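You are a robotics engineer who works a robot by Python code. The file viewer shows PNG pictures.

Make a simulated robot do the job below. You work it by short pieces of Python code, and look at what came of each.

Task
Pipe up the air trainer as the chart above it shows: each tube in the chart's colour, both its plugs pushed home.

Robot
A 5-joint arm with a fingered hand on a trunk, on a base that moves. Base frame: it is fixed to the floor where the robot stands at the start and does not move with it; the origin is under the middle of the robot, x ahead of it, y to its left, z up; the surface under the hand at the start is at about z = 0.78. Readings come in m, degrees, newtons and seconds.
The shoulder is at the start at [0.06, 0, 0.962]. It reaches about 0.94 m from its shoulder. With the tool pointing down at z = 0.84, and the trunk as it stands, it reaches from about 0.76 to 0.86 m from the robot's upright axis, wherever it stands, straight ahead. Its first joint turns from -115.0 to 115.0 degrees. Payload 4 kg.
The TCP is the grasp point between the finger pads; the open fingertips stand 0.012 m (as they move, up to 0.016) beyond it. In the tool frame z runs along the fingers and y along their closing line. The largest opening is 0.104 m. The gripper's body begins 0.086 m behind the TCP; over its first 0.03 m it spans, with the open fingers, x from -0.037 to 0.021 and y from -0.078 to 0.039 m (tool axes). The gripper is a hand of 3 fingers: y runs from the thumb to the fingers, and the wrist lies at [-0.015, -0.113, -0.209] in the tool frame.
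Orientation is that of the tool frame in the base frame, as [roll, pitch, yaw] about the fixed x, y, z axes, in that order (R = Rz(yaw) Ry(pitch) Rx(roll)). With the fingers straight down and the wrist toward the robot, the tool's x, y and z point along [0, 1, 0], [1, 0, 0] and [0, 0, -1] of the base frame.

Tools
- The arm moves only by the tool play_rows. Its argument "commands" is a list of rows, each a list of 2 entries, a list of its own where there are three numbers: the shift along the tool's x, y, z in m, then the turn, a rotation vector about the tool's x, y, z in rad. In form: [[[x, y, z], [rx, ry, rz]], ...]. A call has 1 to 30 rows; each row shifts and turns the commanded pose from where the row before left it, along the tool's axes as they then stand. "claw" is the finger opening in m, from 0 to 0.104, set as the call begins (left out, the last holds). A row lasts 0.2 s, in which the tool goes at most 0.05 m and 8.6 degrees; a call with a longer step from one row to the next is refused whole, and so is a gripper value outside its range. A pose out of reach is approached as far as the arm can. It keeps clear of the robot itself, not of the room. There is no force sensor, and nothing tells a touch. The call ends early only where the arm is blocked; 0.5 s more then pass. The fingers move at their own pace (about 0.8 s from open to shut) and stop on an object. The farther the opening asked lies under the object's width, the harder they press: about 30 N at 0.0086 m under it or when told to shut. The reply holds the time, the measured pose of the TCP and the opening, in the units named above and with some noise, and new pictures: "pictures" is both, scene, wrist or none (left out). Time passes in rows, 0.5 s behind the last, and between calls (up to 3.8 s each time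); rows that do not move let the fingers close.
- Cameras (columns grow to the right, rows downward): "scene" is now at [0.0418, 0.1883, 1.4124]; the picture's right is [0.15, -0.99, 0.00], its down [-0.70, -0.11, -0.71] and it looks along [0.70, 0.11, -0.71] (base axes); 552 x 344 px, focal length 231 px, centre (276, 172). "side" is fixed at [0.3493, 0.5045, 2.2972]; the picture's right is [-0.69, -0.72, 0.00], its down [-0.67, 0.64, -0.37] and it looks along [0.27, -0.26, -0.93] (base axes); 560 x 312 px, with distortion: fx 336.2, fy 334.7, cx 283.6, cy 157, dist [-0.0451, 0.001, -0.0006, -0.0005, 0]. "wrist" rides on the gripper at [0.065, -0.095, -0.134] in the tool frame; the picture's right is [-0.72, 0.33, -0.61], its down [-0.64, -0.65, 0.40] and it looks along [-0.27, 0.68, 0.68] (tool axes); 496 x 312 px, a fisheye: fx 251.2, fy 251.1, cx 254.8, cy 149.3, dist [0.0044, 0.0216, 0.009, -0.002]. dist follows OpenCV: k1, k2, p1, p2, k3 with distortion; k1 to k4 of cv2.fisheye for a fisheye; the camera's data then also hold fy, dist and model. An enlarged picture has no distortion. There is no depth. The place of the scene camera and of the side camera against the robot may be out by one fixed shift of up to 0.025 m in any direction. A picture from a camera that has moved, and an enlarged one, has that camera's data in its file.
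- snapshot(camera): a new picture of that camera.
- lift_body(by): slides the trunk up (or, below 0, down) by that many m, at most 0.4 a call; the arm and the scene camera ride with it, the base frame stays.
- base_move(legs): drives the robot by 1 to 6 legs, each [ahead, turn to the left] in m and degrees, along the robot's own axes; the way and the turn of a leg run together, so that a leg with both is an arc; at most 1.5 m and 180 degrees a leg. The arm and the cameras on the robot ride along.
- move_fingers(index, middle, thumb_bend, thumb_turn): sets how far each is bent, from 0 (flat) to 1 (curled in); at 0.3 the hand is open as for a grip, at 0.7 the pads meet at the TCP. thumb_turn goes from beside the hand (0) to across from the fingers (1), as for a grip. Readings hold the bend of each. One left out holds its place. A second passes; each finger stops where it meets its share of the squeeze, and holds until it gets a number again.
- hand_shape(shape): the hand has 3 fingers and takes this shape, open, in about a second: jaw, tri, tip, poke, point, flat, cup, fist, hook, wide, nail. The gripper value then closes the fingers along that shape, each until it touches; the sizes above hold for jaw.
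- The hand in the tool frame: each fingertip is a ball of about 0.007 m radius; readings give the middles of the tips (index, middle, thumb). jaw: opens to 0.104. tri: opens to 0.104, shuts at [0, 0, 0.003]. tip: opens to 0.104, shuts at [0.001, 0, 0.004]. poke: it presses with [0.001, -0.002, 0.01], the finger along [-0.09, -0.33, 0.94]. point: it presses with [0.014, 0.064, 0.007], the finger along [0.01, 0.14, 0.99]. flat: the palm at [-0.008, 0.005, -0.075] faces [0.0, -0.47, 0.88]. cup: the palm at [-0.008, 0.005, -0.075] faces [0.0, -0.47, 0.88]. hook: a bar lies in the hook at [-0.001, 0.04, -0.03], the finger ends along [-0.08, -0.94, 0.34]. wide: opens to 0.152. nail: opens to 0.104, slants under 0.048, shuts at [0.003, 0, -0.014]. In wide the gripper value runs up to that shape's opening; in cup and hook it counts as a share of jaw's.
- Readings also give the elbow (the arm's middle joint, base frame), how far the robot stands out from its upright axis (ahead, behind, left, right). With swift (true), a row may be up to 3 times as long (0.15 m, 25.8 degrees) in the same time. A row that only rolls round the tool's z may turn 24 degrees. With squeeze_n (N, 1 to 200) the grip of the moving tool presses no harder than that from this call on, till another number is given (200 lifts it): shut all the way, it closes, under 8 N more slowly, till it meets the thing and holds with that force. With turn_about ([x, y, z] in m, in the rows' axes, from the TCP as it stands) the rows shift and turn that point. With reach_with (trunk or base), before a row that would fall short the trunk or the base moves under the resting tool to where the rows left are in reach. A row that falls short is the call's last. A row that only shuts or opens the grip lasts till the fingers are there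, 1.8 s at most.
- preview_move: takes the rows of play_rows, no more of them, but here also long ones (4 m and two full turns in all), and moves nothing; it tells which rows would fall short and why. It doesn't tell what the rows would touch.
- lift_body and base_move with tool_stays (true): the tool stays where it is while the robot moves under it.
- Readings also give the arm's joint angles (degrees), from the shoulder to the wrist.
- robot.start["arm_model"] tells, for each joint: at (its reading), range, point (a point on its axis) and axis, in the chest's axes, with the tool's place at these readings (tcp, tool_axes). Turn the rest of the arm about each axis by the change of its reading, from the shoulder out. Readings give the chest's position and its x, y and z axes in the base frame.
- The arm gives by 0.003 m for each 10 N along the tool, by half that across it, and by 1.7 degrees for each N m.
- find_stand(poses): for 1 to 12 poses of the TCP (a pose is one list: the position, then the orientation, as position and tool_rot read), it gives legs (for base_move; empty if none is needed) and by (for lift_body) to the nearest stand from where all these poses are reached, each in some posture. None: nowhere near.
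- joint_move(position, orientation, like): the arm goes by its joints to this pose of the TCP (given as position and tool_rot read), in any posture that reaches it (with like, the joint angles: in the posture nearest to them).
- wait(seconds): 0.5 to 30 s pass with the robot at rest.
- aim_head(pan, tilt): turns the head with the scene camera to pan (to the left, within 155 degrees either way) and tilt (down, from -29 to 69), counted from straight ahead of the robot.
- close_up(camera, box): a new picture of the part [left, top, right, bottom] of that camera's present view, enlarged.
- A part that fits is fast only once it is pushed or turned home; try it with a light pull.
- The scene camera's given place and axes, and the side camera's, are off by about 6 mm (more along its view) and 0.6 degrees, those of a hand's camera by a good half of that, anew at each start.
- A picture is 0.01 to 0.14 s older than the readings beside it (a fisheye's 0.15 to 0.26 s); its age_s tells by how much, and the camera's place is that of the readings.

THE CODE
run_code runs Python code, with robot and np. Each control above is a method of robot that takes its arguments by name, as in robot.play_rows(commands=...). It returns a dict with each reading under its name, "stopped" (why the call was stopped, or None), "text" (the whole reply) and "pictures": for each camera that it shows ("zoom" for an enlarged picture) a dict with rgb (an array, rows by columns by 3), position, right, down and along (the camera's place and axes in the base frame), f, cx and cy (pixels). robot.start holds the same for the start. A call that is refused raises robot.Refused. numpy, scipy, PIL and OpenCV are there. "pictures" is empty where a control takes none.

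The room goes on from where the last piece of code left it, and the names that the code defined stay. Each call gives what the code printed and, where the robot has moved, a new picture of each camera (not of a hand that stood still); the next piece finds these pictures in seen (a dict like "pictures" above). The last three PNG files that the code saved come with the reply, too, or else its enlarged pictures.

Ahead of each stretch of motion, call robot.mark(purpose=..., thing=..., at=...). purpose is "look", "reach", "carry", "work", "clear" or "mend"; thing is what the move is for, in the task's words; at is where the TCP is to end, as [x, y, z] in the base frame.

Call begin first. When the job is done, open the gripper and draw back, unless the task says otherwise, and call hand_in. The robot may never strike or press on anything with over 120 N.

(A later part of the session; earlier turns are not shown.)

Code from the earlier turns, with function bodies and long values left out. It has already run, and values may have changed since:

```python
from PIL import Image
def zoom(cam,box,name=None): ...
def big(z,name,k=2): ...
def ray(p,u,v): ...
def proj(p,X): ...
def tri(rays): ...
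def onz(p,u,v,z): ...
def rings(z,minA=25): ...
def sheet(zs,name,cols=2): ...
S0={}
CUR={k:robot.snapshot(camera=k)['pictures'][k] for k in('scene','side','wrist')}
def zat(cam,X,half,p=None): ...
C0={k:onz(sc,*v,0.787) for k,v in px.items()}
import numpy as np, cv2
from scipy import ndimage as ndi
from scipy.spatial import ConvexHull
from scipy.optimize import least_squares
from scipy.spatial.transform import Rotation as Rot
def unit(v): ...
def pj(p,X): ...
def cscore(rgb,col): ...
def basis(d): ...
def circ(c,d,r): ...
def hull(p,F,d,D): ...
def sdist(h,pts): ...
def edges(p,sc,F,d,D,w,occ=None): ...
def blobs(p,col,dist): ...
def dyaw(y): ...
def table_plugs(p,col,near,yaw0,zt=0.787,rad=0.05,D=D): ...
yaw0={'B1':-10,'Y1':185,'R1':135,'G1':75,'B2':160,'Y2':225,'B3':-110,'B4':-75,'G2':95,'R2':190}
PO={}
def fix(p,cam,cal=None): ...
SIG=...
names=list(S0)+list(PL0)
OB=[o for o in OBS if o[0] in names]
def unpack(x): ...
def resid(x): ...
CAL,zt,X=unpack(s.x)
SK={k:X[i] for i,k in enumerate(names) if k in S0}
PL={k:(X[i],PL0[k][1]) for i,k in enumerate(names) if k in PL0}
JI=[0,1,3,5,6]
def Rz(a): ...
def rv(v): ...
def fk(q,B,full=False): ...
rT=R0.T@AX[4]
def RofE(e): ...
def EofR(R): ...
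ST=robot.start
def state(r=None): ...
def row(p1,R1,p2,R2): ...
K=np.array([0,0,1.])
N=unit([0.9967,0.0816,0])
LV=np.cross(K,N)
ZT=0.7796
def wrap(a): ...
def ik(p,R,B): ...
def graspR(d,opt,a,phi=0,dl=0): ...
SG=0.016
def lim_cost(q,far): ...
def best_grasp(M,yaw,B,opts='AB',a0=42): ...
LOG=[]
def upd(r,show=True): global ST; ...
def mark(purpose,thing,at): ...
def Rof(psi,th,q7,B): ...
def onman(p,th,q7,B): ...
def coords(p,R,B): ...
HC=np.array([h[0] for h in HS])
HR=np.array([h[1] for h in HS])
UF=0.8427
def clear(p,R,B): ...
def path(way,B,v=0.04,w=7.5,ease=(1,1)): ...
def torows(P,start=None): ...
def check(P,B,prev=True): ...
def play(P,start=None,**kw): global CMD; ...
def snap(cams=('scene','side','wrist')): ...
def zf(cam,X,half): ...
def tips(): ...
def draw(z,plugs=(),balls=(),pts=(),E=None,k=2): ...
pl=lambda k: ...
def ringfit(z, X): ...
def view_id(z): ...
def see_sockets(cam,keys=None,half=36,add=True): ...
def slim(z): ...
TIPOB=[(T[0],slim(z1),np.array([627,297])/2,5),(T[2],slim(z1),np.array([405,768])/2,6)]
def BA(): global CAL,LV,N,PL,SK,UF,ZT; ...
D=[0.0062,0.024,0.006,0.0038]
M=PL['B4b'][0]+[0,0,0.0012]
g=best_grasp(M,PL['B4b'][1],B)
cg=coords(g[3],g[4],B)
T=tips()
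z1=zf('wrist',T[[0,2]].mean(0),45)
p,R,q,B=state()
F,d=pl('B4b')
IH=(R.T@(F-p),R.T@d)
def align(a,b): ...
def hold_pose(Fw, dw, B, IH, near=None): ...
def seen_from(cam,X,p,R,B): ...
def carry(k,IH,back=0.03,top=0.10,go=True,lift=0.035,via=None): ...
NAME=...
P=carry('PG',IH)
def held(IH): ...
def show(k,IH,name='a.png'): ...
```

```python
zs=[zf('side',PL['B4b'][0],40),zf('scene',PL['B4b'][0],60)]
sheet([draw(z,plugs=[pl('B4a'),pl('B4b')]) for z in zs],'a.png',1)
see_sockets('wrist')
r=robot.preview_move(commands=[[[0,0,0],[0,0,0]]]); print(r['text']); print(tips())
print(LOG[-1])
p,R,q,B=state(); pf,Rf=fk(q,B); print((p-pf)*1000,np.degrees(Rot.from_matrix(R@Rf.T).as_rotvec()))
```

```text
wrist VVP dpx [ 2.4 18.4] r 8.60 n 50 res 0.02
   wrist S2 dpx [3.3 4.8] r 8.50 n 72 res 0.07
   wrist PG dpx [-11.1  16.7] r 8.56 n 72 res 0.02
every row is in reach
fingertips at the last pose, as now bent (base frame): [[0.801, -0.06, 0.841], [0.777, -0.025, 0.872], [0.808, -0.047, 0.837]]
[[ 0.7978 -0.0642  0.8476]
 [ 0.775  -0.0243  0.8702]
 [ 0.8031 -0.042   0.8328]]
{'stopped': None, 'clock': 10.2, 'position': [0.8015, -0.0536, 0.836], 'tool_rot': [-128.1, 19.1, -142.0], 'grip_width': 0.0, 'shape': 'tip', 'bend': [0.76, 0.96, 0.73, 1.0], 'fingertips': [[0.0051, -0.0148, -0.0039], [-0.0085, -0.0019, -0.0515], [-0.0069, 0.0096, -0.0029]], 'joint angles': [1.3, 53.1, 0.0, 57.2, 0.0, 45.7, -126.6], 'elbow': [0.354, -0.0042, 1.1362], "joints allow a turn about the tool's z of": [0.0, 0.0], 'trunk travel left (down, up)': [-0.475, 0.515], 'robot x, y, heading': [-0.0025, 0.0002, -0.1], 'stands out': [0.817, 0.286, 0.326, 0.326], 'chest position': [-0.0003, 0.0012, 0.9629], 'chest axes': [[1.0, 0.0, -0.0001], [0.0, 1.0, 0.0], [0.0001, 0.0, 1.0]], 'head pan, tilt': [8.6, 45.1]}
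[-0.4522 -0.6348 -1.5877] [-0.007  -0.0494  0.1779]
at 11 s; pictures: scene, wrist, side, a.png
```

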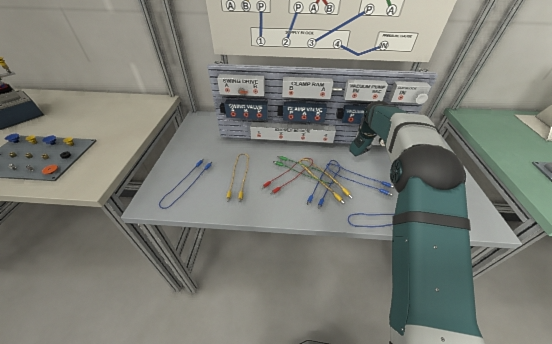

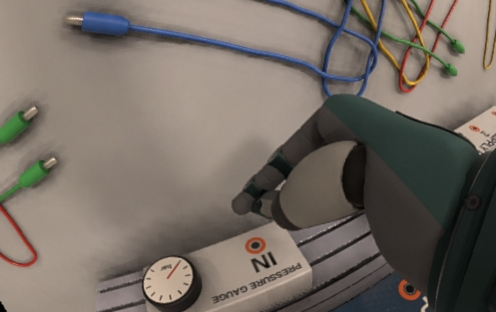

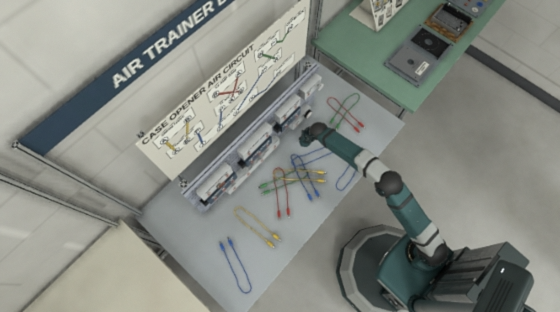

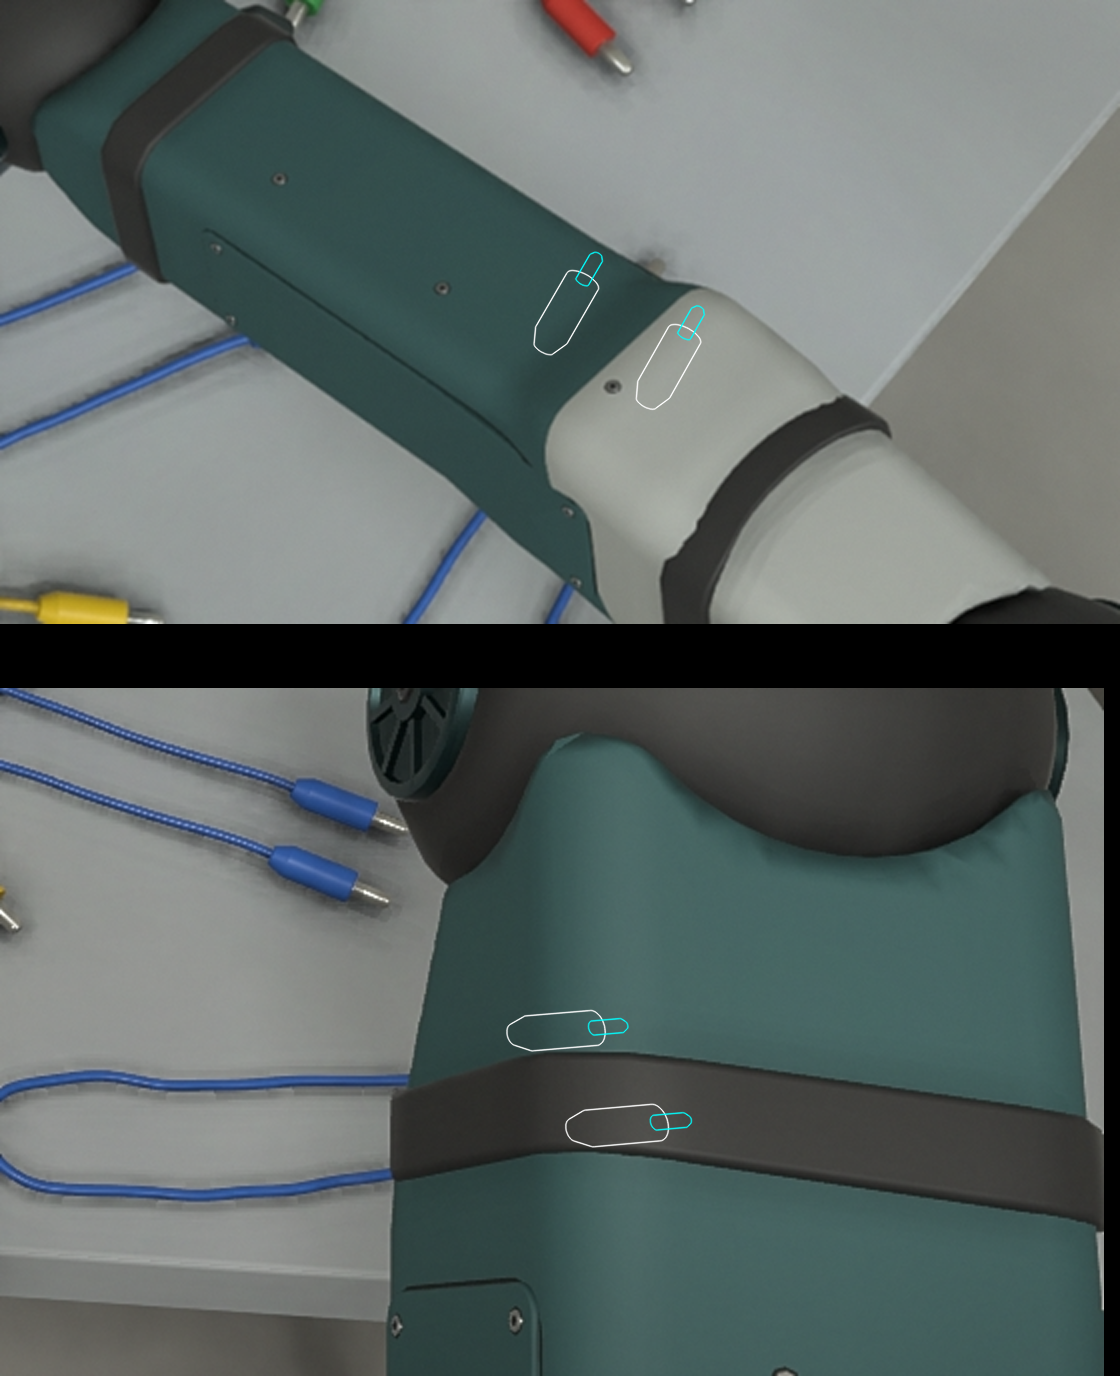

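```python
# tool pose from the hand camera's given pose
pw=robot.start['pictures']['wrist']; p_,R_,_,_=state(robot.start)
Mw=np.stack([pw['right'],pw['down'],pw['along']],1); u,_,vt=np.linalg.svd(Mw); Mw=u@vt
CT=(R_.T@(pw['position']-p_),R_.T@Mw); print(CT)
def tool_of(pw):
    Mw=np.stack([pw['right'],pw['down'],pw['along']],1); u,_,vt=np.linalg.svd(Mw); R=u@vt@CT[1].T; return pw['position']-R@CT[0],R
snap(); pp,RRr=tool_of(CUR['wrist']); p,R,q,B=state(); print(pp,p,np.degrees(Rot.from_matrix(RRr@R.T).as_rotvec()))
tip=onz(zs[0],660/2,263/2,ZT+.006); print(tip,pl('B4b')[0]+pl('B4b')[1]*.012)
y=np.radians(-83); M=tip-dyaw(y)*0.027
g=best_grasp(M,y,B,a0=36); print(g[:3])
cg=coords(g[3],g[4],B); c0=coords(p,R,B); pre=cg+[0,0,0.04,0,0]
mid=(c0+pre)/2; mid[2]=0.875
P=path([c0,mid,pre],B)
if check(P,B):
    mark('mend','plug of a blue tube that slipped',g[3]); play(P,claw=0.022,squeeze_n=8)
snap(); T=tips()
z1=zf('wrist',(T[[0,2]].mean(0)+M)/2,75)
sheet([draw(z1,balls=[(T[0],.007),(T[2],.007)],plugs=[pl('B4a'),(M+dyaw(y)*.015,dyaw(y))])],'a.png',1)
```

```text
(array([ 0.0639, -0.0945, -0.1351]), array([[-0.7201, -0.6401, -0.2677],
       [ 0.326 , -0.6527,  0.6839],
       [-0.6125,  0.4052,  0.6787]]))
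[ 0.8025 -0.0572  0.8364] [ 0.8015 -0.0536  0.836 ] [ 0.0519 -0.136  -0.1734]
[ 0.5602 -0.2191  0.7863] [ 0.5776 -0.2054  0.7863]
(np.float64(1.6527685668862164), 'A', array([30.2451,  1.1978,  6.5933]))
rows 16 min table 0.040 panel 0.053 far 0.000 qmin [   2.   18.   61.  -10. -124.] qmax [ 20.  51. 125.  43. -43.]
every row is in reach
t 14.4 stop None p [0.5571, -0.1894, 0.8307] rot [178.2, 30.1, 102.6] w 0.0233 q [ 19.4  17.5 125.2 -10.3 -42.9] tips [[-0.0006, 0.0182, 0.0037], [-0.0092, -0.0036, -0.0464], [0.0005, -0.0193, 0.0031]] bend [0.61, 0.93, 0.62, 1.0]
   off mm [ 0.4 -0.2  0.9] deg [ 0.21 -0.32 -0.09]
at 14 s; pictures: scene, wrist, side, a.png
```

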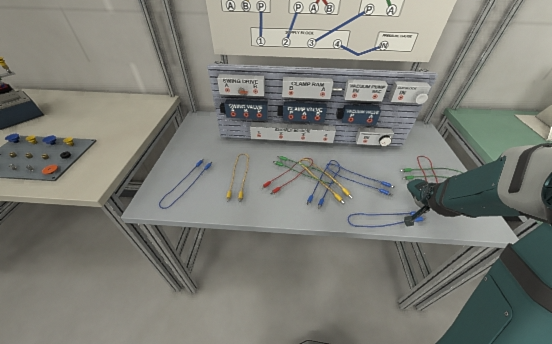

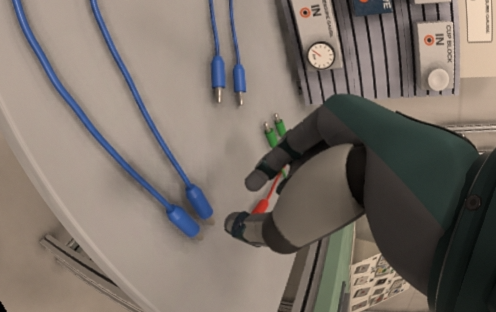

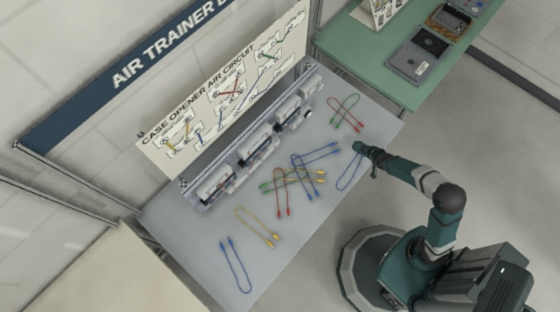

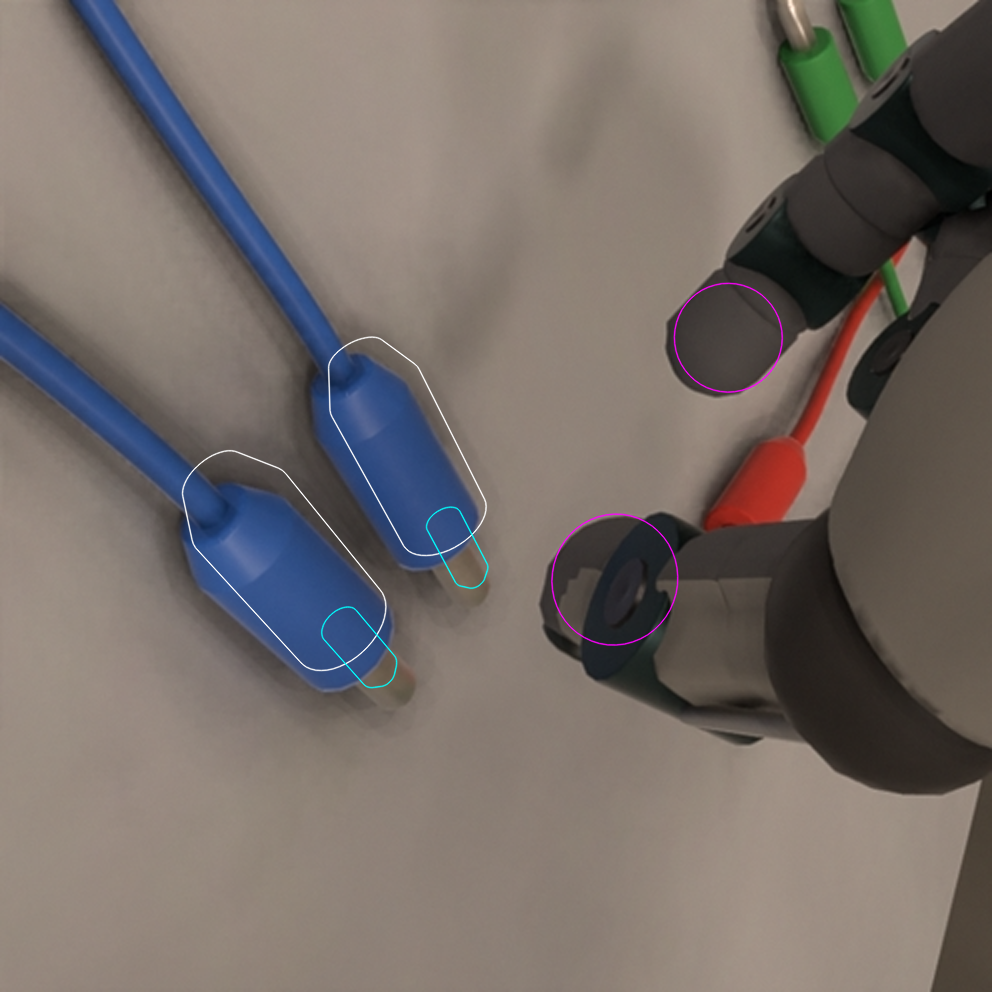

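```python
print(LOG[-1])
p,R,q,B=state(); pw=CUR['wrist']
print('cam in tool',R.T@(pw['position']-p),np.degrees(Rot.from_matrix(tool_of(pw)[1]@R.T).as_rotvec()))
pf,Rf=fk(q,B); print('p-fk',(p-pf)*1000,np.degrees(Rot.from_matrix(R@Rf.T).as_rotvec()))
print({a:b for a,b in CUR['scene'].items() if a!='rgb'}); print({a:b for a,b in CUR['side'].items() if a!='rgb'})
seenv={}
for o in OB:
    if o[1]=='wrist': seenv[view_id(o[2])]=o[2]
for L in LOG:
    p_,R_,q_,B_=state(L); pf,Rf=fk(q_,B_)
    for v,z in seenv.items():
        c=R_.T@(z['position']-p_)
        if np.linalg.norm(c-[.065,-.095,-.134])<.008: print(L['clock'],c,'base diff',R_@(c-[.065,-.095,-.134])*1000,'p-fk',(p_-pf)*1000)
see_sockets('wrist',add=False); see_sockets('scene',['SDA','SVP','S1','CRA','S4','PG','VPV'],half=46,add=False); see_sockets('side',['SVA','CVA','VVP','VVA','PG'],half=30,add=False)
```

```text
{'stopped': None, 'clock': 14.4, 'position': [0.5571, -0.1894, 0.8307], 'tool_rot': [178.2, 30.1, 102.6], 'grip_width': 0.0233, 'shape': 'tip', 'bend': [0.61, 0.93, 0.62, 1.0], 'fingertips': [[-0.0006, 0.0182, 0.0037], [-0.0092, -0.0036, -0.0464], [0.0005, -0.0193, 0.0031]], 'joint angles': [19.4, 17.5, 0.0, 125.2, 0.0, -10.3, -42.9], 'elbow': [0.19, -0.0463, 1.2739], "joints allow a turn about the tool's z of": [0.0, 0.0], 'trunk travel left (down, up)': [-0.475, 0.515], 'robot x, y, heading': [-0.0025, 0.0002, -0.1], 'stands out': [0.598, 0.286, 0.326, 0.326], 'chest position': [-0.0003, 0.0012, 0.9629], 'chest axes': [[1.0, 0.0, 0.0], [0.0, 1.0, 0.0], [0.0, 0.0, 1.0]], 'head pan, tilt': [8.6, 45.1]}
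cam in tool [ 0.0637 -0.0946 -0.1324] [-0.142   0.0489  0.0539]
p-fk [ 0.0329 -1.6667  0.0753] [ 0.0825 -0.0321 -0.0413]
{'position': array([0.0418, 0.1883, 1.4124]), 'right': array([ 0.1494, -0.9888,  0.    ]), 'down': array([-0.7005, -0.1059, -0.7058]), 'along': array([ 0.6979,  0.1055, -0.7084]), 'f': 230.9, 'cx': 276.0, 'cy': 172.0, 'age_s': 0.026}
{'position': array([0.3493, 0.5045, 2.2972]), 'right': array([-0.694 , -0.7199,  0.    ]), 'down': array([-0.6675,  0.6435, -0.3747]), 'along': array([ 0.2697, -0.26  , -0.9272]), 'f': 336.2, 'cx': 283.6, 'cy': 157.0, 'fy': 334.7, 'dist': array([-0.0451,  0.001 , -0.0006, -0.0005,  0.    ]), 'model': 'radial', 'age_s': 0.032}
0.9 [ 0.0639 -0.0945 -0.1351] base diff [ 0.5433 -1.0634  1.1379] p-fk [ 0.1818 -1.6669 -1.1086]
4.2 [ 0.0639 -0.0944 -0.1334] base diff [ 1.0313 -0.9628  0.1695] p-fk [ 0.0627 -0.6155 -0.7245]
10.2 [ 0.0655 -0.0968 -0.1331] base diff [ 0.5294 -1.8708  0.6949] p-fk [-0.4522 -0.6348 -1.5877]
   wrist CUP dpx [-1.   8.4] r 8.42 n 72 res 0.01
   scene SDA dpx [-0.4  0.3] r 8.28 n 72 res 0.03
   scene SVP dpx [-0.3  0.4] r 8.97 n 72 res 0.04
   scene S1 dpx [-0.5  0.4] r 8.30 n 72 res 0.04
   scene CRA dpx [-0.9  0.7] r 8.24 n 72 res 0.02
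   scene S4 dpx [-0.9  0.6] r 8.28 n 72 res 0.05
   scene PG dpx [-0.6  0.7] r 8.29 n 72 res 0.06
   scene VPV dpx [-0.5  0.9] r 8.27 n 72 res 0.03
   side SVA dpx [ 0.4 -0.5] r 9.11 n 72 res 0.10
   side CVA dpx [-0.2 -0.6] r 9.11 n 70 res 0.11
   side VVP dpx [-0.1 -1. ] r 9.08 n 61 res 0.13
   side VVA dpx [-0.2 -0.9] r 9.05 n 53 res 0.15
   side PG dpx [-0.2 -0.3] r 8.25 n 32 res 0.16
at 14 s; pictures: 179_zoom.png, 180_zoom.png, 181_zoom.png
```

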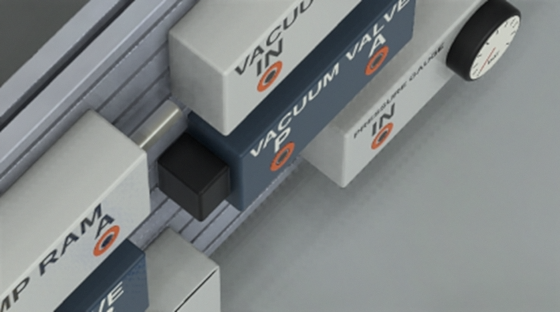

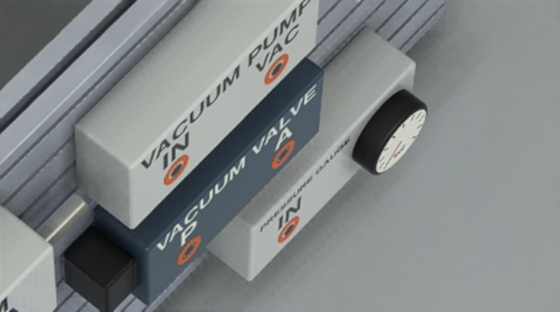

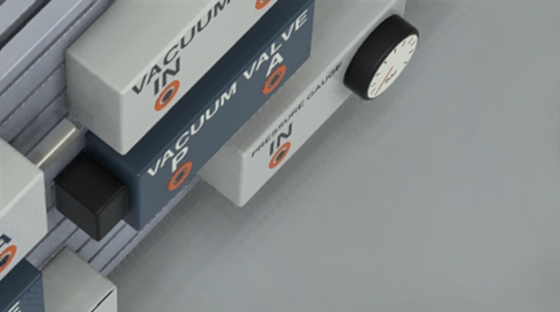

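```python
WV=[]
for L in LOG:
    p_,R_,q_,B_=state(L)
    for z in list(seenv.values())+[CUR['wrist']]:
        c=R_.T@(z['position']-p_)
        if np.linalg.norm(c-[.065,-.095,-.134])<.008: WV.append((p_,R_,q_,B_,z))
def Mof(z):
    u,_,vt=np.linalg.svd(np.stack([z['right'],z['down'],z['along']],1)); return u@vt
Rm=Rot.from_matrix([R_.T@Mof(z) for p_,R_,q_,B_,z in WV]+[fk(q_,B_)[1].T@Mof(z) for p_,R_,q_,B_,z in WV]).mean().as_matrix()
CT=(np.array([0.0648,-0.095,-0.1338]),Rm)
for p_,R_,q_,B_,z in WV:
    pt,Rt=tool_of(z); pf,Rf=fk(q_,B_)
    print((pt-p_)*1000,(pt-pf)*1000,np.degrees(Rot.from_matrix(Rt@R_.T).as_rotvec()),np.degrees(Rot.from_matrix(Rt@Rf.T).as_rotvec()))
def now():
    CUR['wrist']=robot.snapshot(camera='wrist')['pictures']['wrist']; p,R=tool_of(CUR['wrist']); return p,R
_state=state
POSE=now()
def state(r=None):
    p,R,q,B=_state(r)
    return (p,R,q,B) if r is not None else (POSE[0].copy(),POSE[1].copy(),q,B)
def upd(r,show=True):
    global ST,POSE
    if 'position' in r: ST=r; LOG.append({k:v for k,v in r.items() if k not in('pictures','text')}); POSE=now()
    if show: print('t',r['clock'],'stop',r['stopped'],'p',POSE[0],'rd',r['position'],'w',r['grip_width'],'q',np.array(r['joint angles'])[JI],'tips',r['fingertips'][0],r['fingertips'][2],'bend',r['bend'])
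    return r
# fingertip observations anew, in the tool frame
pt,Rt=tool_of(TIPOB[0][1])
TIPOB=[(pt+Rt@np.array([-0.0002,0.0199,0.0040]),TIPOB[0][1],TIPOB[0][2],5),(pt+Rt@np.array([-0.0003,-0.0210,0.0031]),TIPOB[1][1],TIPOB[1][2],6)]
T=tips(); TIPOB+=[(T[0],slim(z1),np.array([722,341])/2,3),(T[2],slim(z1),np.array([607,586])/2,4)]
see_sockets('wrist')
import inspect
VS=np.r_[[.0004]*3,[.0002]*3]
def BA(nfev=40):
    global CAL,SK,PL,ZT,N,LV,UF
    views=sorted({view_id(o[2]) for o in OB if o[1]!='side'}); vi={v:i for i,v in enumerate(views)}; nn=len(names); ns=len(S0)
    groups={}
    for o in OB: groups.setdefault((o[1],view_id(o[2])),[]).append(o)
    G=[(cam,vi.get(v),l[0][2],np.array([names.index(o[0]) for o in l]),np.array([(o[3]-[o[2]['cx'],o[2]['cy']])/o[2]['f'] for o in l]),np.array([o[4]/o[2]['f'] for o in l])) for (cam,v),l in groups.items()]
    def res(x):
        cal={c:x[9*i:9*i+9] for i,c in enumerate(('scene','side','wrist'))}; zt=x[27]; X=x[28:28+3*nn].reshape(-1,3); V=x[28+3*nn:-2].reshape(-1,6)
        r=[cal[c]/SIG[c] for c in cal]+[(V/VS).ravel()]
        for cam,v,z,idx,xy,sg in G:
            c=cal[cam].copy()
            if v is not None: c[:6]+=V[v]
            f=fix(z,cam,{cam:c}); d=X[idx]-f['position']; zz=d@f['along']
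            r.append(((np.stack([d@f['right']/zz,d@f['down']/zz],1)-xy)/sg[:,None]).ravel())
        for Xt,z,uv,sg in TIPOB: r.append((pj(fix(z,'wrist',cal),Xt)[0]-uv)/sg)
        r.append((X[ns:,2]-zt)/0.0003); r.append([(zt-0.786)/0.005]); r.append((X[:ns]@dyaw(x[-2])-x[-1])/0.0001)
        for rw in(range(0,7),range(7,15),range(15,20)):
            zz=X[list(rw),2]; r.append((zz-zz.mean())/0.0001)
        return np.concatenate(r)
    x0=np.r_[CAL['scene'],CAL['side'],CAL['wrist'],ZT+.006,np.array([SK[k] if k in SK else PL[k][0] for k in names]).ravel(),np.zeros(6*len(views)),np.arctan2(N[1],N[0]),UF]
    s=least_squares(res,x0,x_scale=0.001,loss='soft_l1',max_nfev=nfev); x=s.x
    CAL={c:x[9*i:9*i+9] for i,c in enumerate(('scene','side','wrist'))}; ZT=x[27]-.006; X=x[28:28+3*nn].reshape(-1,3)
    SK={k:X[i] for i,k in enumerate(names) if k in S0}; PL={k:(X[i],PL[k][1]) for i,k in enumerate(names) if k in PL}
    N=dyaw(x[-2]); LV=np.cross(K,N); UF=x[-1]
    print('BA rms',np.std(s.fun).round(2),'max',abs(s.fun).max().round(1),'ZT %.4f yaw %.2f UF %.4f'%(ZT,np.degrees(x[-2]),UF)); print({k:(v*1000).round(1) for k,v in CAL.items()}); print('views',(x[28+3*nn:-2].reshape(-1,6)*1000).round(1)[-8:])
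    print('tips',[(pj(fix(z,'wrist'),Xt)[0]-uv).round(1) for Xt,z,uv,sg in TIPOB])
BA(); print(PL['B4b'],SK['PG'])
z2=zf('wrist',M,55); res=table_plugs(z2,'B',M,np.radians(-78),zt=ZT+.006,rad=0.05,D=D)
for F,y_,E,sd,mn in res: print(F-dyaw(y_)*.015,np.degrees(y_),len(E),sd,mn)
z3=zf('scene',M,30); res2=table_plugs(z3,'B',M,np.radians(-78),zt=ZT+.006,rad=0.05,D=D)
for F,y_,E,sd,mn in res2: print('scene',F-dyaw(y_)*.015,np.degrees(y_),len(E),sd,mn)
print(PL['B4a'])
sheet([draw(z,plugs=[(r[0],dyaw(r[1])) for r in res],k=1) for z in(z2,z3)],'a.png')
```

```text
[ 0.584  -0.6859  1.2857] [ 0.7658 -2.3528  0.1771] [ 0.0672 -0.0119  0.013 ] [ 0.0821 -0.1117  0.0511]
[ 1.0851 -0.6498  0.4617] [ 1.1478 -1.2654 -0.2628] [-0.0591 -0.0678  0.0491] [-0.076   0.0241  0.0501]
[ 0.5473 -2.232   0.9315] [ 0.0951 -2.8668 -0.6562] [ 0.0408 -0.079  -0.2117] [ 0.0337 -0.1285 -0.0337]
[ 0.8403 -1.4245 -0.622 ] [ 0.8732 -3.0912 -0.5467] [-0.0762  0.0606  0.0732] [0.0063 0.0285 0.0318]
   wrist CUP dpx [-1.   8.5] r 8.42 n 72 res 0.01
BA rms 0.68 max 9.6 ZT 0.7809 yaw 4.86 UF 0.8457
{'scene': array([  4.6,   6.4, -10.5,  -0.4,  -0.4,   5.6,  12. ,   4.1,  -6.4]), 'side': array([-6.7, -1.4, -4.2, -1.2, -0.2,  1.8,  8.2,  3.1, -3.4]), 'wrist': array([ 1.5,  0.1, -2.6,  0.1, -1.6,  0.9, -0. , -0. , -0. ])}
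views [[ 0.   0.  -0.  -0.  -0.   0. ]
 [-0.1  0.1 -0.2  0.   0.  -0. ]
 [-0.2 -0.1  0.7  0.   0.2  0.1]
 [ 0.5  0.3 -0.2  0.1 -0.4 -0.2]
 [ 0.  -0.3 -0.1 -0.1 -0.   0.2]]
tips [array([-3.1, -1.8]), array([4.1, 5.3]), array([-1.5,  1.9]), array([-1.4,  0.8])]
(array([ 0.5725, -0.1802,  0.787 ]), np.float64(-1.3142819055927668)) [ 0.8534 -0.0553  0.8382]
[ 0.5556 -0.1933  0.7869] -79.67720411256873 109 0.5252362655849797 -0.8892827375993704
[ 0.5327 -0.1937  0.7869] -70.97434532694756 107 0.5959867767768889 -0.2898988277044213
scene [ 0.5337 -0.1927  0.7869] -71.04671251903588 78 0.6751542375558018 -0.3105241625388453
(array([ 0.5339, -0.1907,  0.7869]), np.float64(-1.3132263932329695))
at 14 s; pictures: a.png
```

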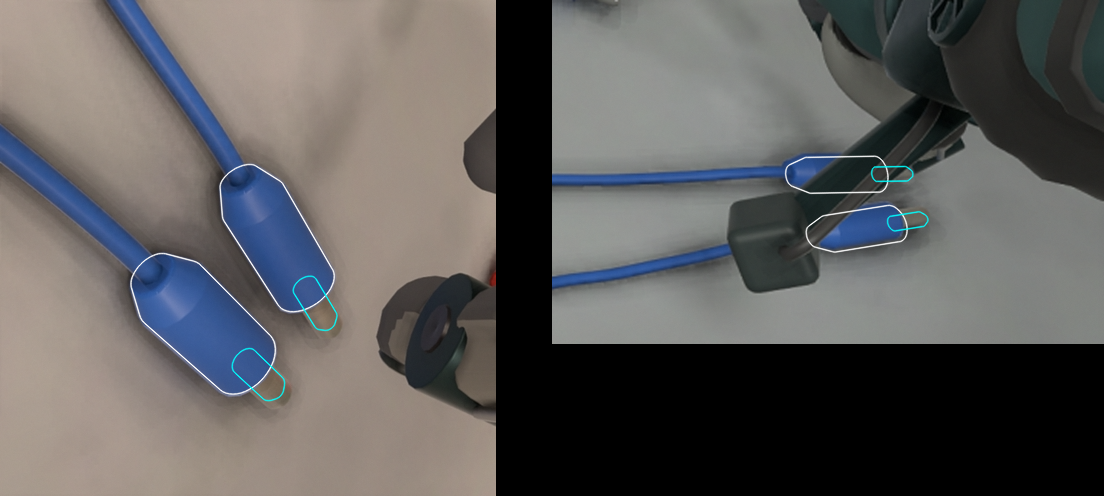

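```python
VS=np.r_[[.001]*3,[.0005]*3]
p,R,q,B=state()
F,y=res[0][0],res[0][1]; d=dyaw(y); M=F-d*.015
CP=np.array([0.0,-0.0008,0.0036])
g=best_grasp(M+np.cross(K,d)*0.002,y,B,a0=36); print(g[:3])
cg=coords(g[3],g[4],B); c0=coords(p,R,B)
P=path([c0,cg+np.r_[-d*0.02+K*0.012,0,0],cg+np.r_[-d*0.016+K*0.003,0,0],cg+np.r_[-d*0.004+K*0.002,0,0],cg],B,v=0.014)
if check(P,B):
    mark('mend','plug of a blue tube that slipped',g[3]); play(P); print(tips())
snap(); T=tips()
z1=zf('wrist',T[[0,2]].mean(0),45)
sheet([draw(z1,balls=[(T[0],.007),(T[2],.007)],plugs=[(F,d)])],'a.png',1)
```

```text
(np.float64(0.864734283477962), 'A', array([31.9579,  0.8942,  4.8563]))
rows 7 min table 0.009 panel 0.265 far 0.000 qmin [ 18.  18. 125. -18. -45.] qmax [ 19.  23. 128. -11. -44.]
every row is in reach
t 16.3 stop None p [ 0.5572 -0.1888  0.793 ] rd [0.5572, -0.1883, 0.791] w 0.0237 q [ 19.2  22.9 126.3 -17.3 -45.4] tips [-0.0006, 0.0182, 0.0037] [-0.0012, -0.0176, 0.0035] bend [0.62, 0.93, 0.61, 1.0]
   off mm [-0.4  1.1  3. ] deg [-0.08 -0.05  0.3 ]
[[ 0.5754 -0.1863  0.7905]
 [ 0.5485 -0.1737  0.8372]
 [ 0.541  -0.1962  0.7904]]
at 16 s; pictures: scene, wrist, side, a.png
```

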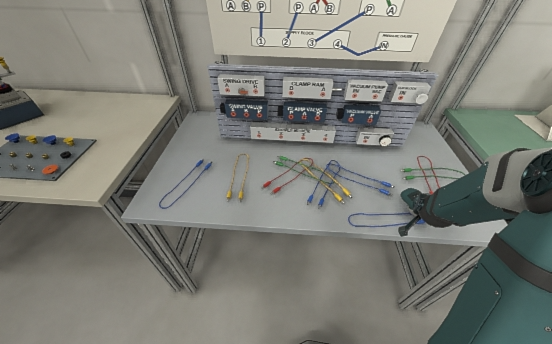

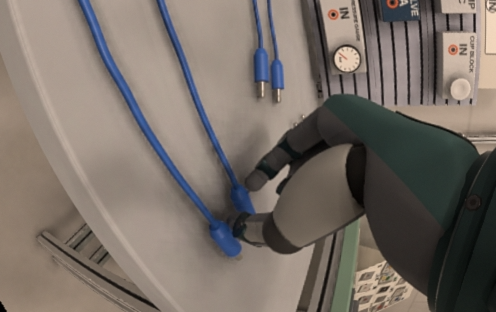

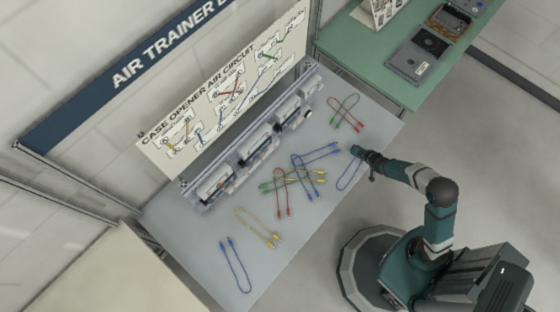

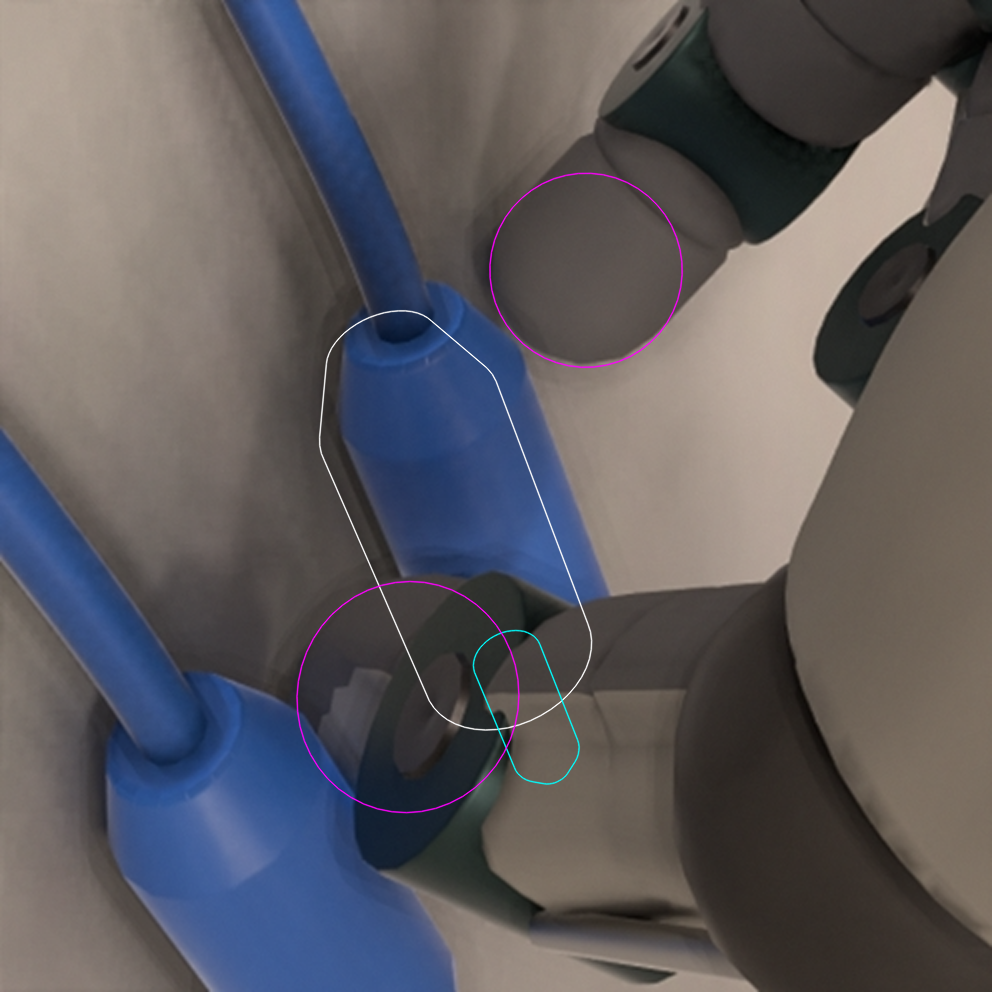

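```python
p,R,q,B=state()
r=upd(robot.play_rows(commands=[[list(R.T@[0,0,-0.0008]),[0,0,0]],[[0,0,0],[0,0,0]],[[0,0,0],[0,0,0]],[[0,0,0],[0,0,0]]],claw=0.0,squeeze_n=8,pictures='none'))
snap(); T=tips(); z1=zf('wrist',T[[0,2]].mean(0),45); a1=draw(z1,balls=[(T[0],.007),(T[2],.007)],k=1)
p,R,q,B=state(); IH=(R.T@(F-p),R.T@d)
mark('carry','plug to socket '+NAME['PG'],SK['PG']-N*.018)
r=upd(robot.play_rows(commands=[[list(R.T@[0,0,0.008]),[0,0,0]]]*3,pictures='none'))
snap(); T=tips(); z2=zf('wrist',T[[0,2]].mean(0),45); a2=draw(z2,balls=[(T[0],.007),(T[2],.007)],k=1)
sheet([a1,a2],'a.png')
```

```text
t 17.8 stop None p [ 0.559  -0.1901  0.7939] rd [0.5585, -0.1893, 0.7926] w 0.0012 q [ 19.2  22.9 126.3 -17.8 -45.3] tips [0.0007, 0.0107, 0.0046] [0.0006, -0.0107, 0.0034] bend [0.64, 0.96, 0.69, 1.0]
t 18.8 stop None p [ 0.5593 -0.1897  0.812 ] rd [0.5569, -0.1887, 0.8121] w 0.001 q [ 19.2  19.9 126.  -14.  -45.4] tips [0.0007, 0.0107, 0.0046] [0.0002, -0.0123, 0.0043] bend [0.64, 0.99, 0.68, 1.0]
at 19 s; pictures: scene, wrist, side, a.png
```

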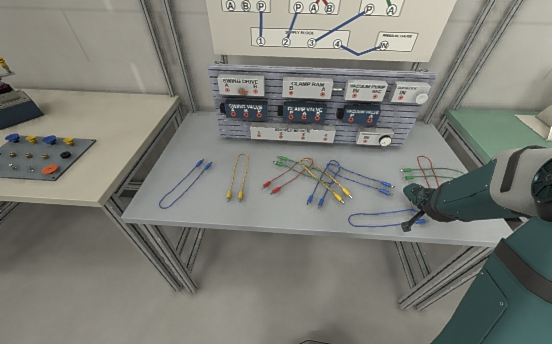

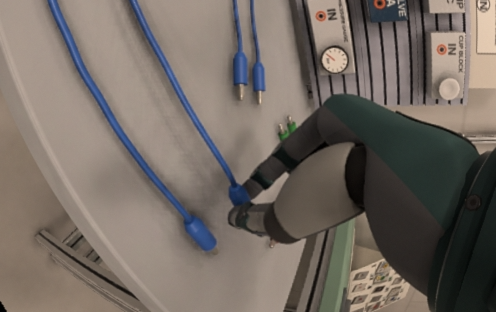

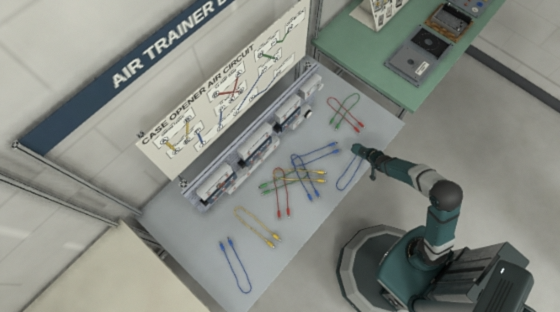

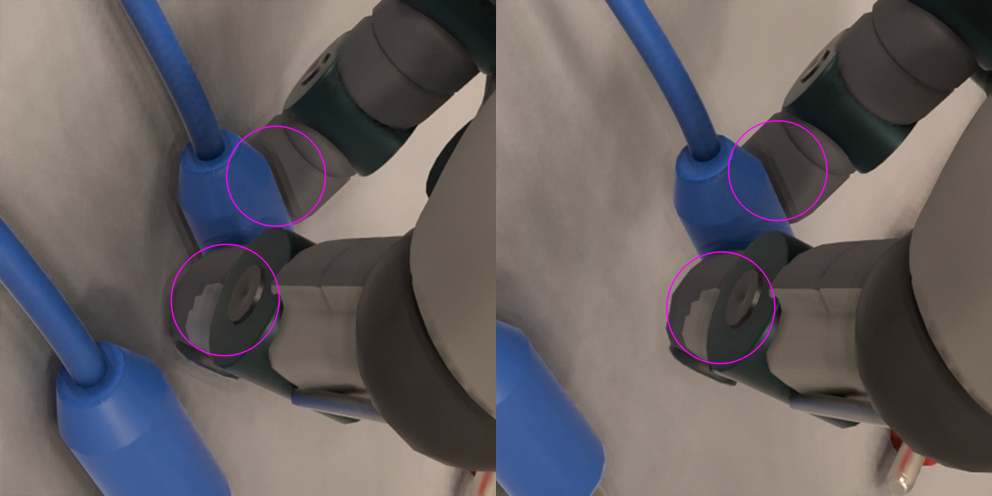

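```python
def fuse():
    p1,R1,q,B=_state(ST); p2,R2=now(); p3,R3=fk(q,B)
    b=Rz(B[3])
    p=0.45*p1+0.3*(p2-b@[0.0007,-0.0009,0.0007])+0.25*(p3+b@[0,-0.0012,-0.0007])
    return p,Rot.from_matrix([R1,R2,R3]).mean().as_matrix()
def upd(r,show=True):
    global ST,POSE
    if 'position' in r: ST=r; LOG.append({k:v for k,v in r.items() if k not in('pictures','text')}); POSE=fuse()
    if show: print('t',r['clock'],'stop',r['stopped'],'p',POSE[0],'w',r['grip_width'],'q',np.array(r['joint angles'])[JI],'tips',r['fingertips'][0],r['fingertips'][2],'bend',r['bend'])
    return r
POSE=fuse()
def attool(z,p=None,R=None):
    # the wrist picture z with its camera placed by the given tool pose
    if p is None: p,R=POSE
    raw=dict(z['raw']); M=R@CT[1]; raw['position']=p+R@CT[0]; raw['right'],raw['down'],raw['along']=M.T
    q=fix(raw,'wrist'); q['raw']=z['raw']; return q
def occluder(z,p,R,X,B=None):
    tp=np.array(ST['fingertips']); 
    C=[tp[2],tp[2]+[0.0,-0.008,-0.008],tp[2]+[0.0,-0.013,-0.014],tp[2]+[0,-0.02,-0.03],tp[0],tp[0]+[0,0.005,-0.012]]; r=[.0088,.0105,.0125,.012,.0078,.009]
    if z['cam']!='wrist': C+=list(HC[2:]); r+=list(HR[2:]*0.9)
    C=p+np.array(C)@R.T; r=np.array(r); o=z['position']; u=unit(X-o); near=(C-o)@u<(X-o)@u-0.001; C=C[near]; r=r[near]
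    def ok(qq):
        d=((qq[:,0]-z['cx'])/z['f'])[:,None]*z['right']+((qq[:,1]-z['cy'])/z['f'])[:,None]*z['down']+z['along']; d/=np.linalg.norm(d,axis=1)[:,None]
        if len(C)==0: return np.ones(len(qq),bool)
        return (np.linalg.norm(np.cross((C-o)[None],d[:,None]),axis=2)-r).min(1)>0
    return ok
def fit_held(views,col,IH,p,R,sig=(0.002,4.0),verbose=True):
    F0=p+R@IH[0]; d0=R@IH[1]; a,b=basis(d0); M0=F0-d0*SG
    tp=np.array(ST['fingertips']); mid=p+R@(tp[0]+tp[2])/2; yy=R[:,1]
    def mk(x): d=unit(d0+a*x[3]+b*x[4]); return M0+x[:3]+d*SG,d
    SC=[cscore(z['rgb'],col) for z in views]; x=np.zeros(5)
    for w in(0.004,0.003,0.002,0.001,0.001):
        F,d=mk(x); Es=[edges(z,sc,F,d,D,max(2,w*z['f']/((F-z['position'])@z['along'])),occluder(z,p,R,F-d*SG)) for z,sc in zip(views,SC)]
        def f(x):
            F,d=mk(x); c=F+d*((mid-F)@d)
            r=[x[:3]/sig[0],x[3:]/np.radians(sig[1]),[((c-mid)@yy)/0.0005]]
            for z,E in zip(views,Es):
                if len(E)>5:
                    e=(sdist(hull(z,F,d,D),E)-EOFF[z['cam']])/(1.0 if z['cam']=='wrist' else 0.6); r.append(np.sign(e)*np.sqrt(np.log1p(e*e))*0.5)
            return np.concatenate(r)
        s=least_squares(f,x,x_scale=[.001]*3+[.02]*2); x=s.x
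    F,d=mk(x); J=s.jac; Cv=np.linalg.inv(J.T@J); G=np.c_[np.eye(3),a*0.028,b*0.028]; sd=np.sqrt(np.diag(G@Cv@G.T))
    if verbose: print('  fit: moved mm',(R.T@x[:3]*1000).round(1),'turned deg %.1f'%np.degrees(np.hypot(*x[3:])),'edges',[(z['cam'],len(E),round(float(np.median(abs(sdist(hull(z,F,d,D),E)))),2) if len(E) else 0) for z,E in zip(views,Es)],'tip sd',(sd*1000).round(1))
    IH2=(R.T@(F-p),R.T@d); c=IH2[0]+IH2[1]*((((tp[0]+tp[2])/2)-IH2[0])@IH2[1])
    if verbose: print('  IH',IH2,'a %.1f delta %.1f sg %.1f off'%(np.degrees(np.arctan2(IH2[1][2],abs(IH2[1][0]))),np.degrees(np.arcsin(IH2[1][1])),(IH2[0]-c)@IH2[1]*1000),((c-(tp[0]+tp[2])/2)*1000).round(1))
    return IH2,Es
EOFF={'wrist':0.0,'scene':0.0,'side':0.2}; D=[0.0061,0.024,0.006,0.0038]
p,R,q,B=state(); print(IH)
zw=attool(z2)
IH2,Es=fit_held([zw],'B',IH,p,R)
sheet([draw(zw,plugs=[held(IH2)],E=Es[0])],'a.png',1)
```

```text
(array([-0.0108, -0.0056,  0.0148]), array([-0.8433, -0.089 ,  0.5301]))
  fit: moved mm [-0.4  3.4 -1.3] turned deg 1.5 edges [('wrist', 47, 0.87)] tip sd [1.3 0.8 1.2]
  IH (array([-0.0113, -0.0019,  0.0134]), array([-0.8512, -0.0665,  0.5205])) a 31.4 delta -3.8 sg 14.8 off [ 0.8 -0.1  1.2]
at 19 s; pictures: a.png
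```

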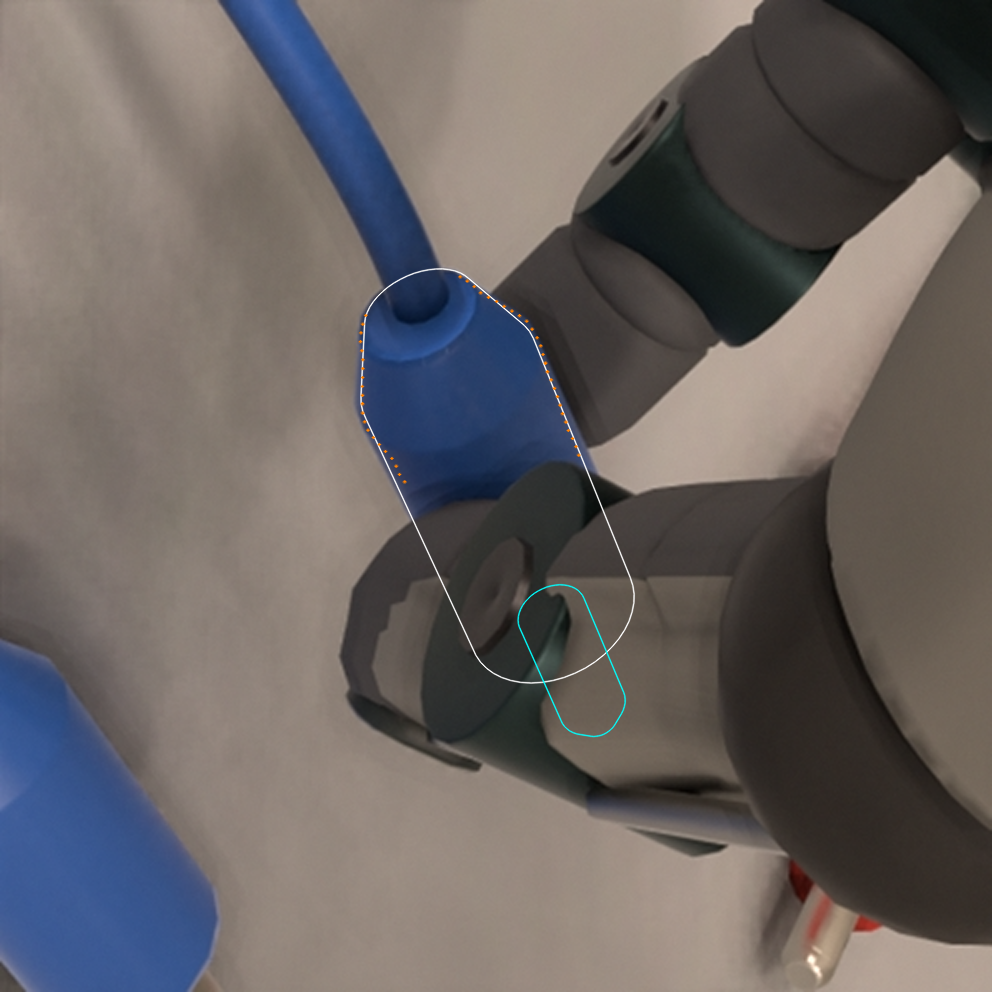

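```python
def edges(p,sc,F,d,D,w,occ=None):
    h=hull(p,F,d,D); e=np.roll(h,-1,0)-h; L=np.linalg.norm(e,axis=1); cs=np.r_[0,np.cumsum(L)]
    s=np.linspace(0,cs[-1],120,endpoint=False); i=np.searchsorted(cs,s,'right')-1
    q=h[i]+e[i]*((s-cs[i])/L[i])[:,None]; n=np.stack([e[i,1],-e[i,0]],1)/L[i][:,None]
    t=np.arange(-w-3,w+3.01,.5); out=[]; H,W=sc.shape
    pin=pj(p,np.vstack([circ(F,d,0.0038),circ(F+d*0.013,d,0.0038)])); pin=pin[ConvexHull(pin).vertices]
    b=F-d*(D[1]+D[2]); tb=pj(p,np.vstack([circ(b,d,0.0025),circ(b-d*0.01,d,0.004)])); tb=tb[ConvexHull(tb).vertices]
    v=unit(F-p['position'])@d
    ok=((sdist(tb,q)>0)|(v<-0.5))&((sdist(pin,q)>0)|(v>0.3))
    if occ is not None: ok&=occ(q)
    for a,m in zip(q[ok],n[ok]):
        P=a+t[:,None]*m
        if P.min()<1 or P[:,0].max()>W-1 or P[:,1].max()>H-1: continue
        v=ndi.map_coordinates(sc,[P[:,1]-.5,P[:,0]-.5],order=1); g=-np.gradient(ndi.gaussian_filter1d(v,1.0))
        k=np.array([j for j in range(6,len(t)-6) if g[j]>=g[j-1] and g[j]>g[j+1] and v[j-6]>0.55 and v[j+6]<0.6 and v[j-6]-v[j+6]>0.45],int)
        if len(k)==0: continue
        k=k[np.argmin(abs(t[k]))]; out.append(a+m*(t[k]+.25*(g[k-1]-g[k+1])/(g[k-1]-2*g[k]+g[k+1])))
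    return np.array(out).reshape(-1,2)
for (k,cam),(z,_) in PO.items():
    if k in('B3','Y2','G2','R1'):
        z=fix(z,cam); rs=table_plugs(z,k[0],C0[k],np.radians(yaw0[k]),zt=ZT+.006,D=D); print(k,cam,[(len(r[2]),round(r[3],2),round(r[4],2)) for r in rs])
IH2,Es=fit_held([zw],'B',IH,p,R)
sheet([draw(zw,plugs=[held(IH2)],E=Es[0],k=1)],'b.png',1)
IH=IH2
P=carry('PG',IH,lift=0.02,top=0.07)
zs=show('PG',IH)
```

```text
R1 scene [(100, np.float64(0.26), np.float64(-0.02)), (100, np.float64(0.24), np.float64(0.07))]
R1 side [(100, np.float64(0.26), np.float64(0.11)), (101, np.float64(0.27), np.float64(0.08))]
R1 wrist [(104, np.float64(0.3), np.float64(0.17)), (105, np.float64(0.27), np.float64(0.19))]
Y2 scene [(100, np.float64(0.2), np.float64(0.69)), (101, np.float64(0.12), np.float64(0.57))]
Y2 side [(102, np.float64(0.32), np.float64(0.54)), (102, np.float64(0.38), np.float64(0.68))]
Y2 wrist [(100, np.float64(0.26), np.float64(0.57)), (99, np.float64(0.36), np.float64(0.37))]
B3 scene [(103, np.float64(0.22), np.float64(0.16)), (103, np.float64(0.23), np.float64(0.2))]
B3 side [(102, np.float64(0.21), np.float64(0.16)), (102, np.float64(0.24), np.float64(0.21))]
B3 wrist [(100, np.float64(0.18), np.float64(0.22)), (100, np.float64(0.28), np.float64(0.37))]
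G2 scene [(104, np.float64(0.13), np.float64(0.02)), (104, np.float64(0.12), np.float64(0.11))]
G2 side [(99, np.float64(0.2), np.float64(-0.07)), (100, np.float64(0.18), np.float64(-0.05))]
G2 wrist [(98, np.float64(0.17), np.float64(-0.02)), (102, np.float64(0.19), np.float64(0.03))]
  fit: moved mm [ 0.3  3.1 -2.8] turned deg 6.1 edges [('wrist', 51, 1.39)] tip sd [1.2 0.8 1.1]
  IH (array([-0.0106, -0.0008,  0.0119]), array([-0.8529,  0.0167,  0.5218])) a 31.5 delta 1.0 sg 13.4 off [ 0.3 -0.2  0.5]
rows 16 min table 0.041 panel 0.039 far 0.000 qmin [   1.   16.   54.  -11. -117.] qmax [ 19.  55. 126.  46. -46.]
every row is in reach
t 22.5 stop None p [ 0.8079 -0.0572  0.8419] w 0.0014 q [   1.5   54.4   53.9   46.1 -116.1] tips [0.0014, 0.0099, 0.0046] [0.0002, -0.0123, 0.0043] bend [0.65, 1.0, 0.69, 1.0]
   off mm [-0.  -2.   1.1] deg [ 0.09 -0.16 -0.29]
at 23 s; pictures: scene, wrist, side, b.png, a.png
```

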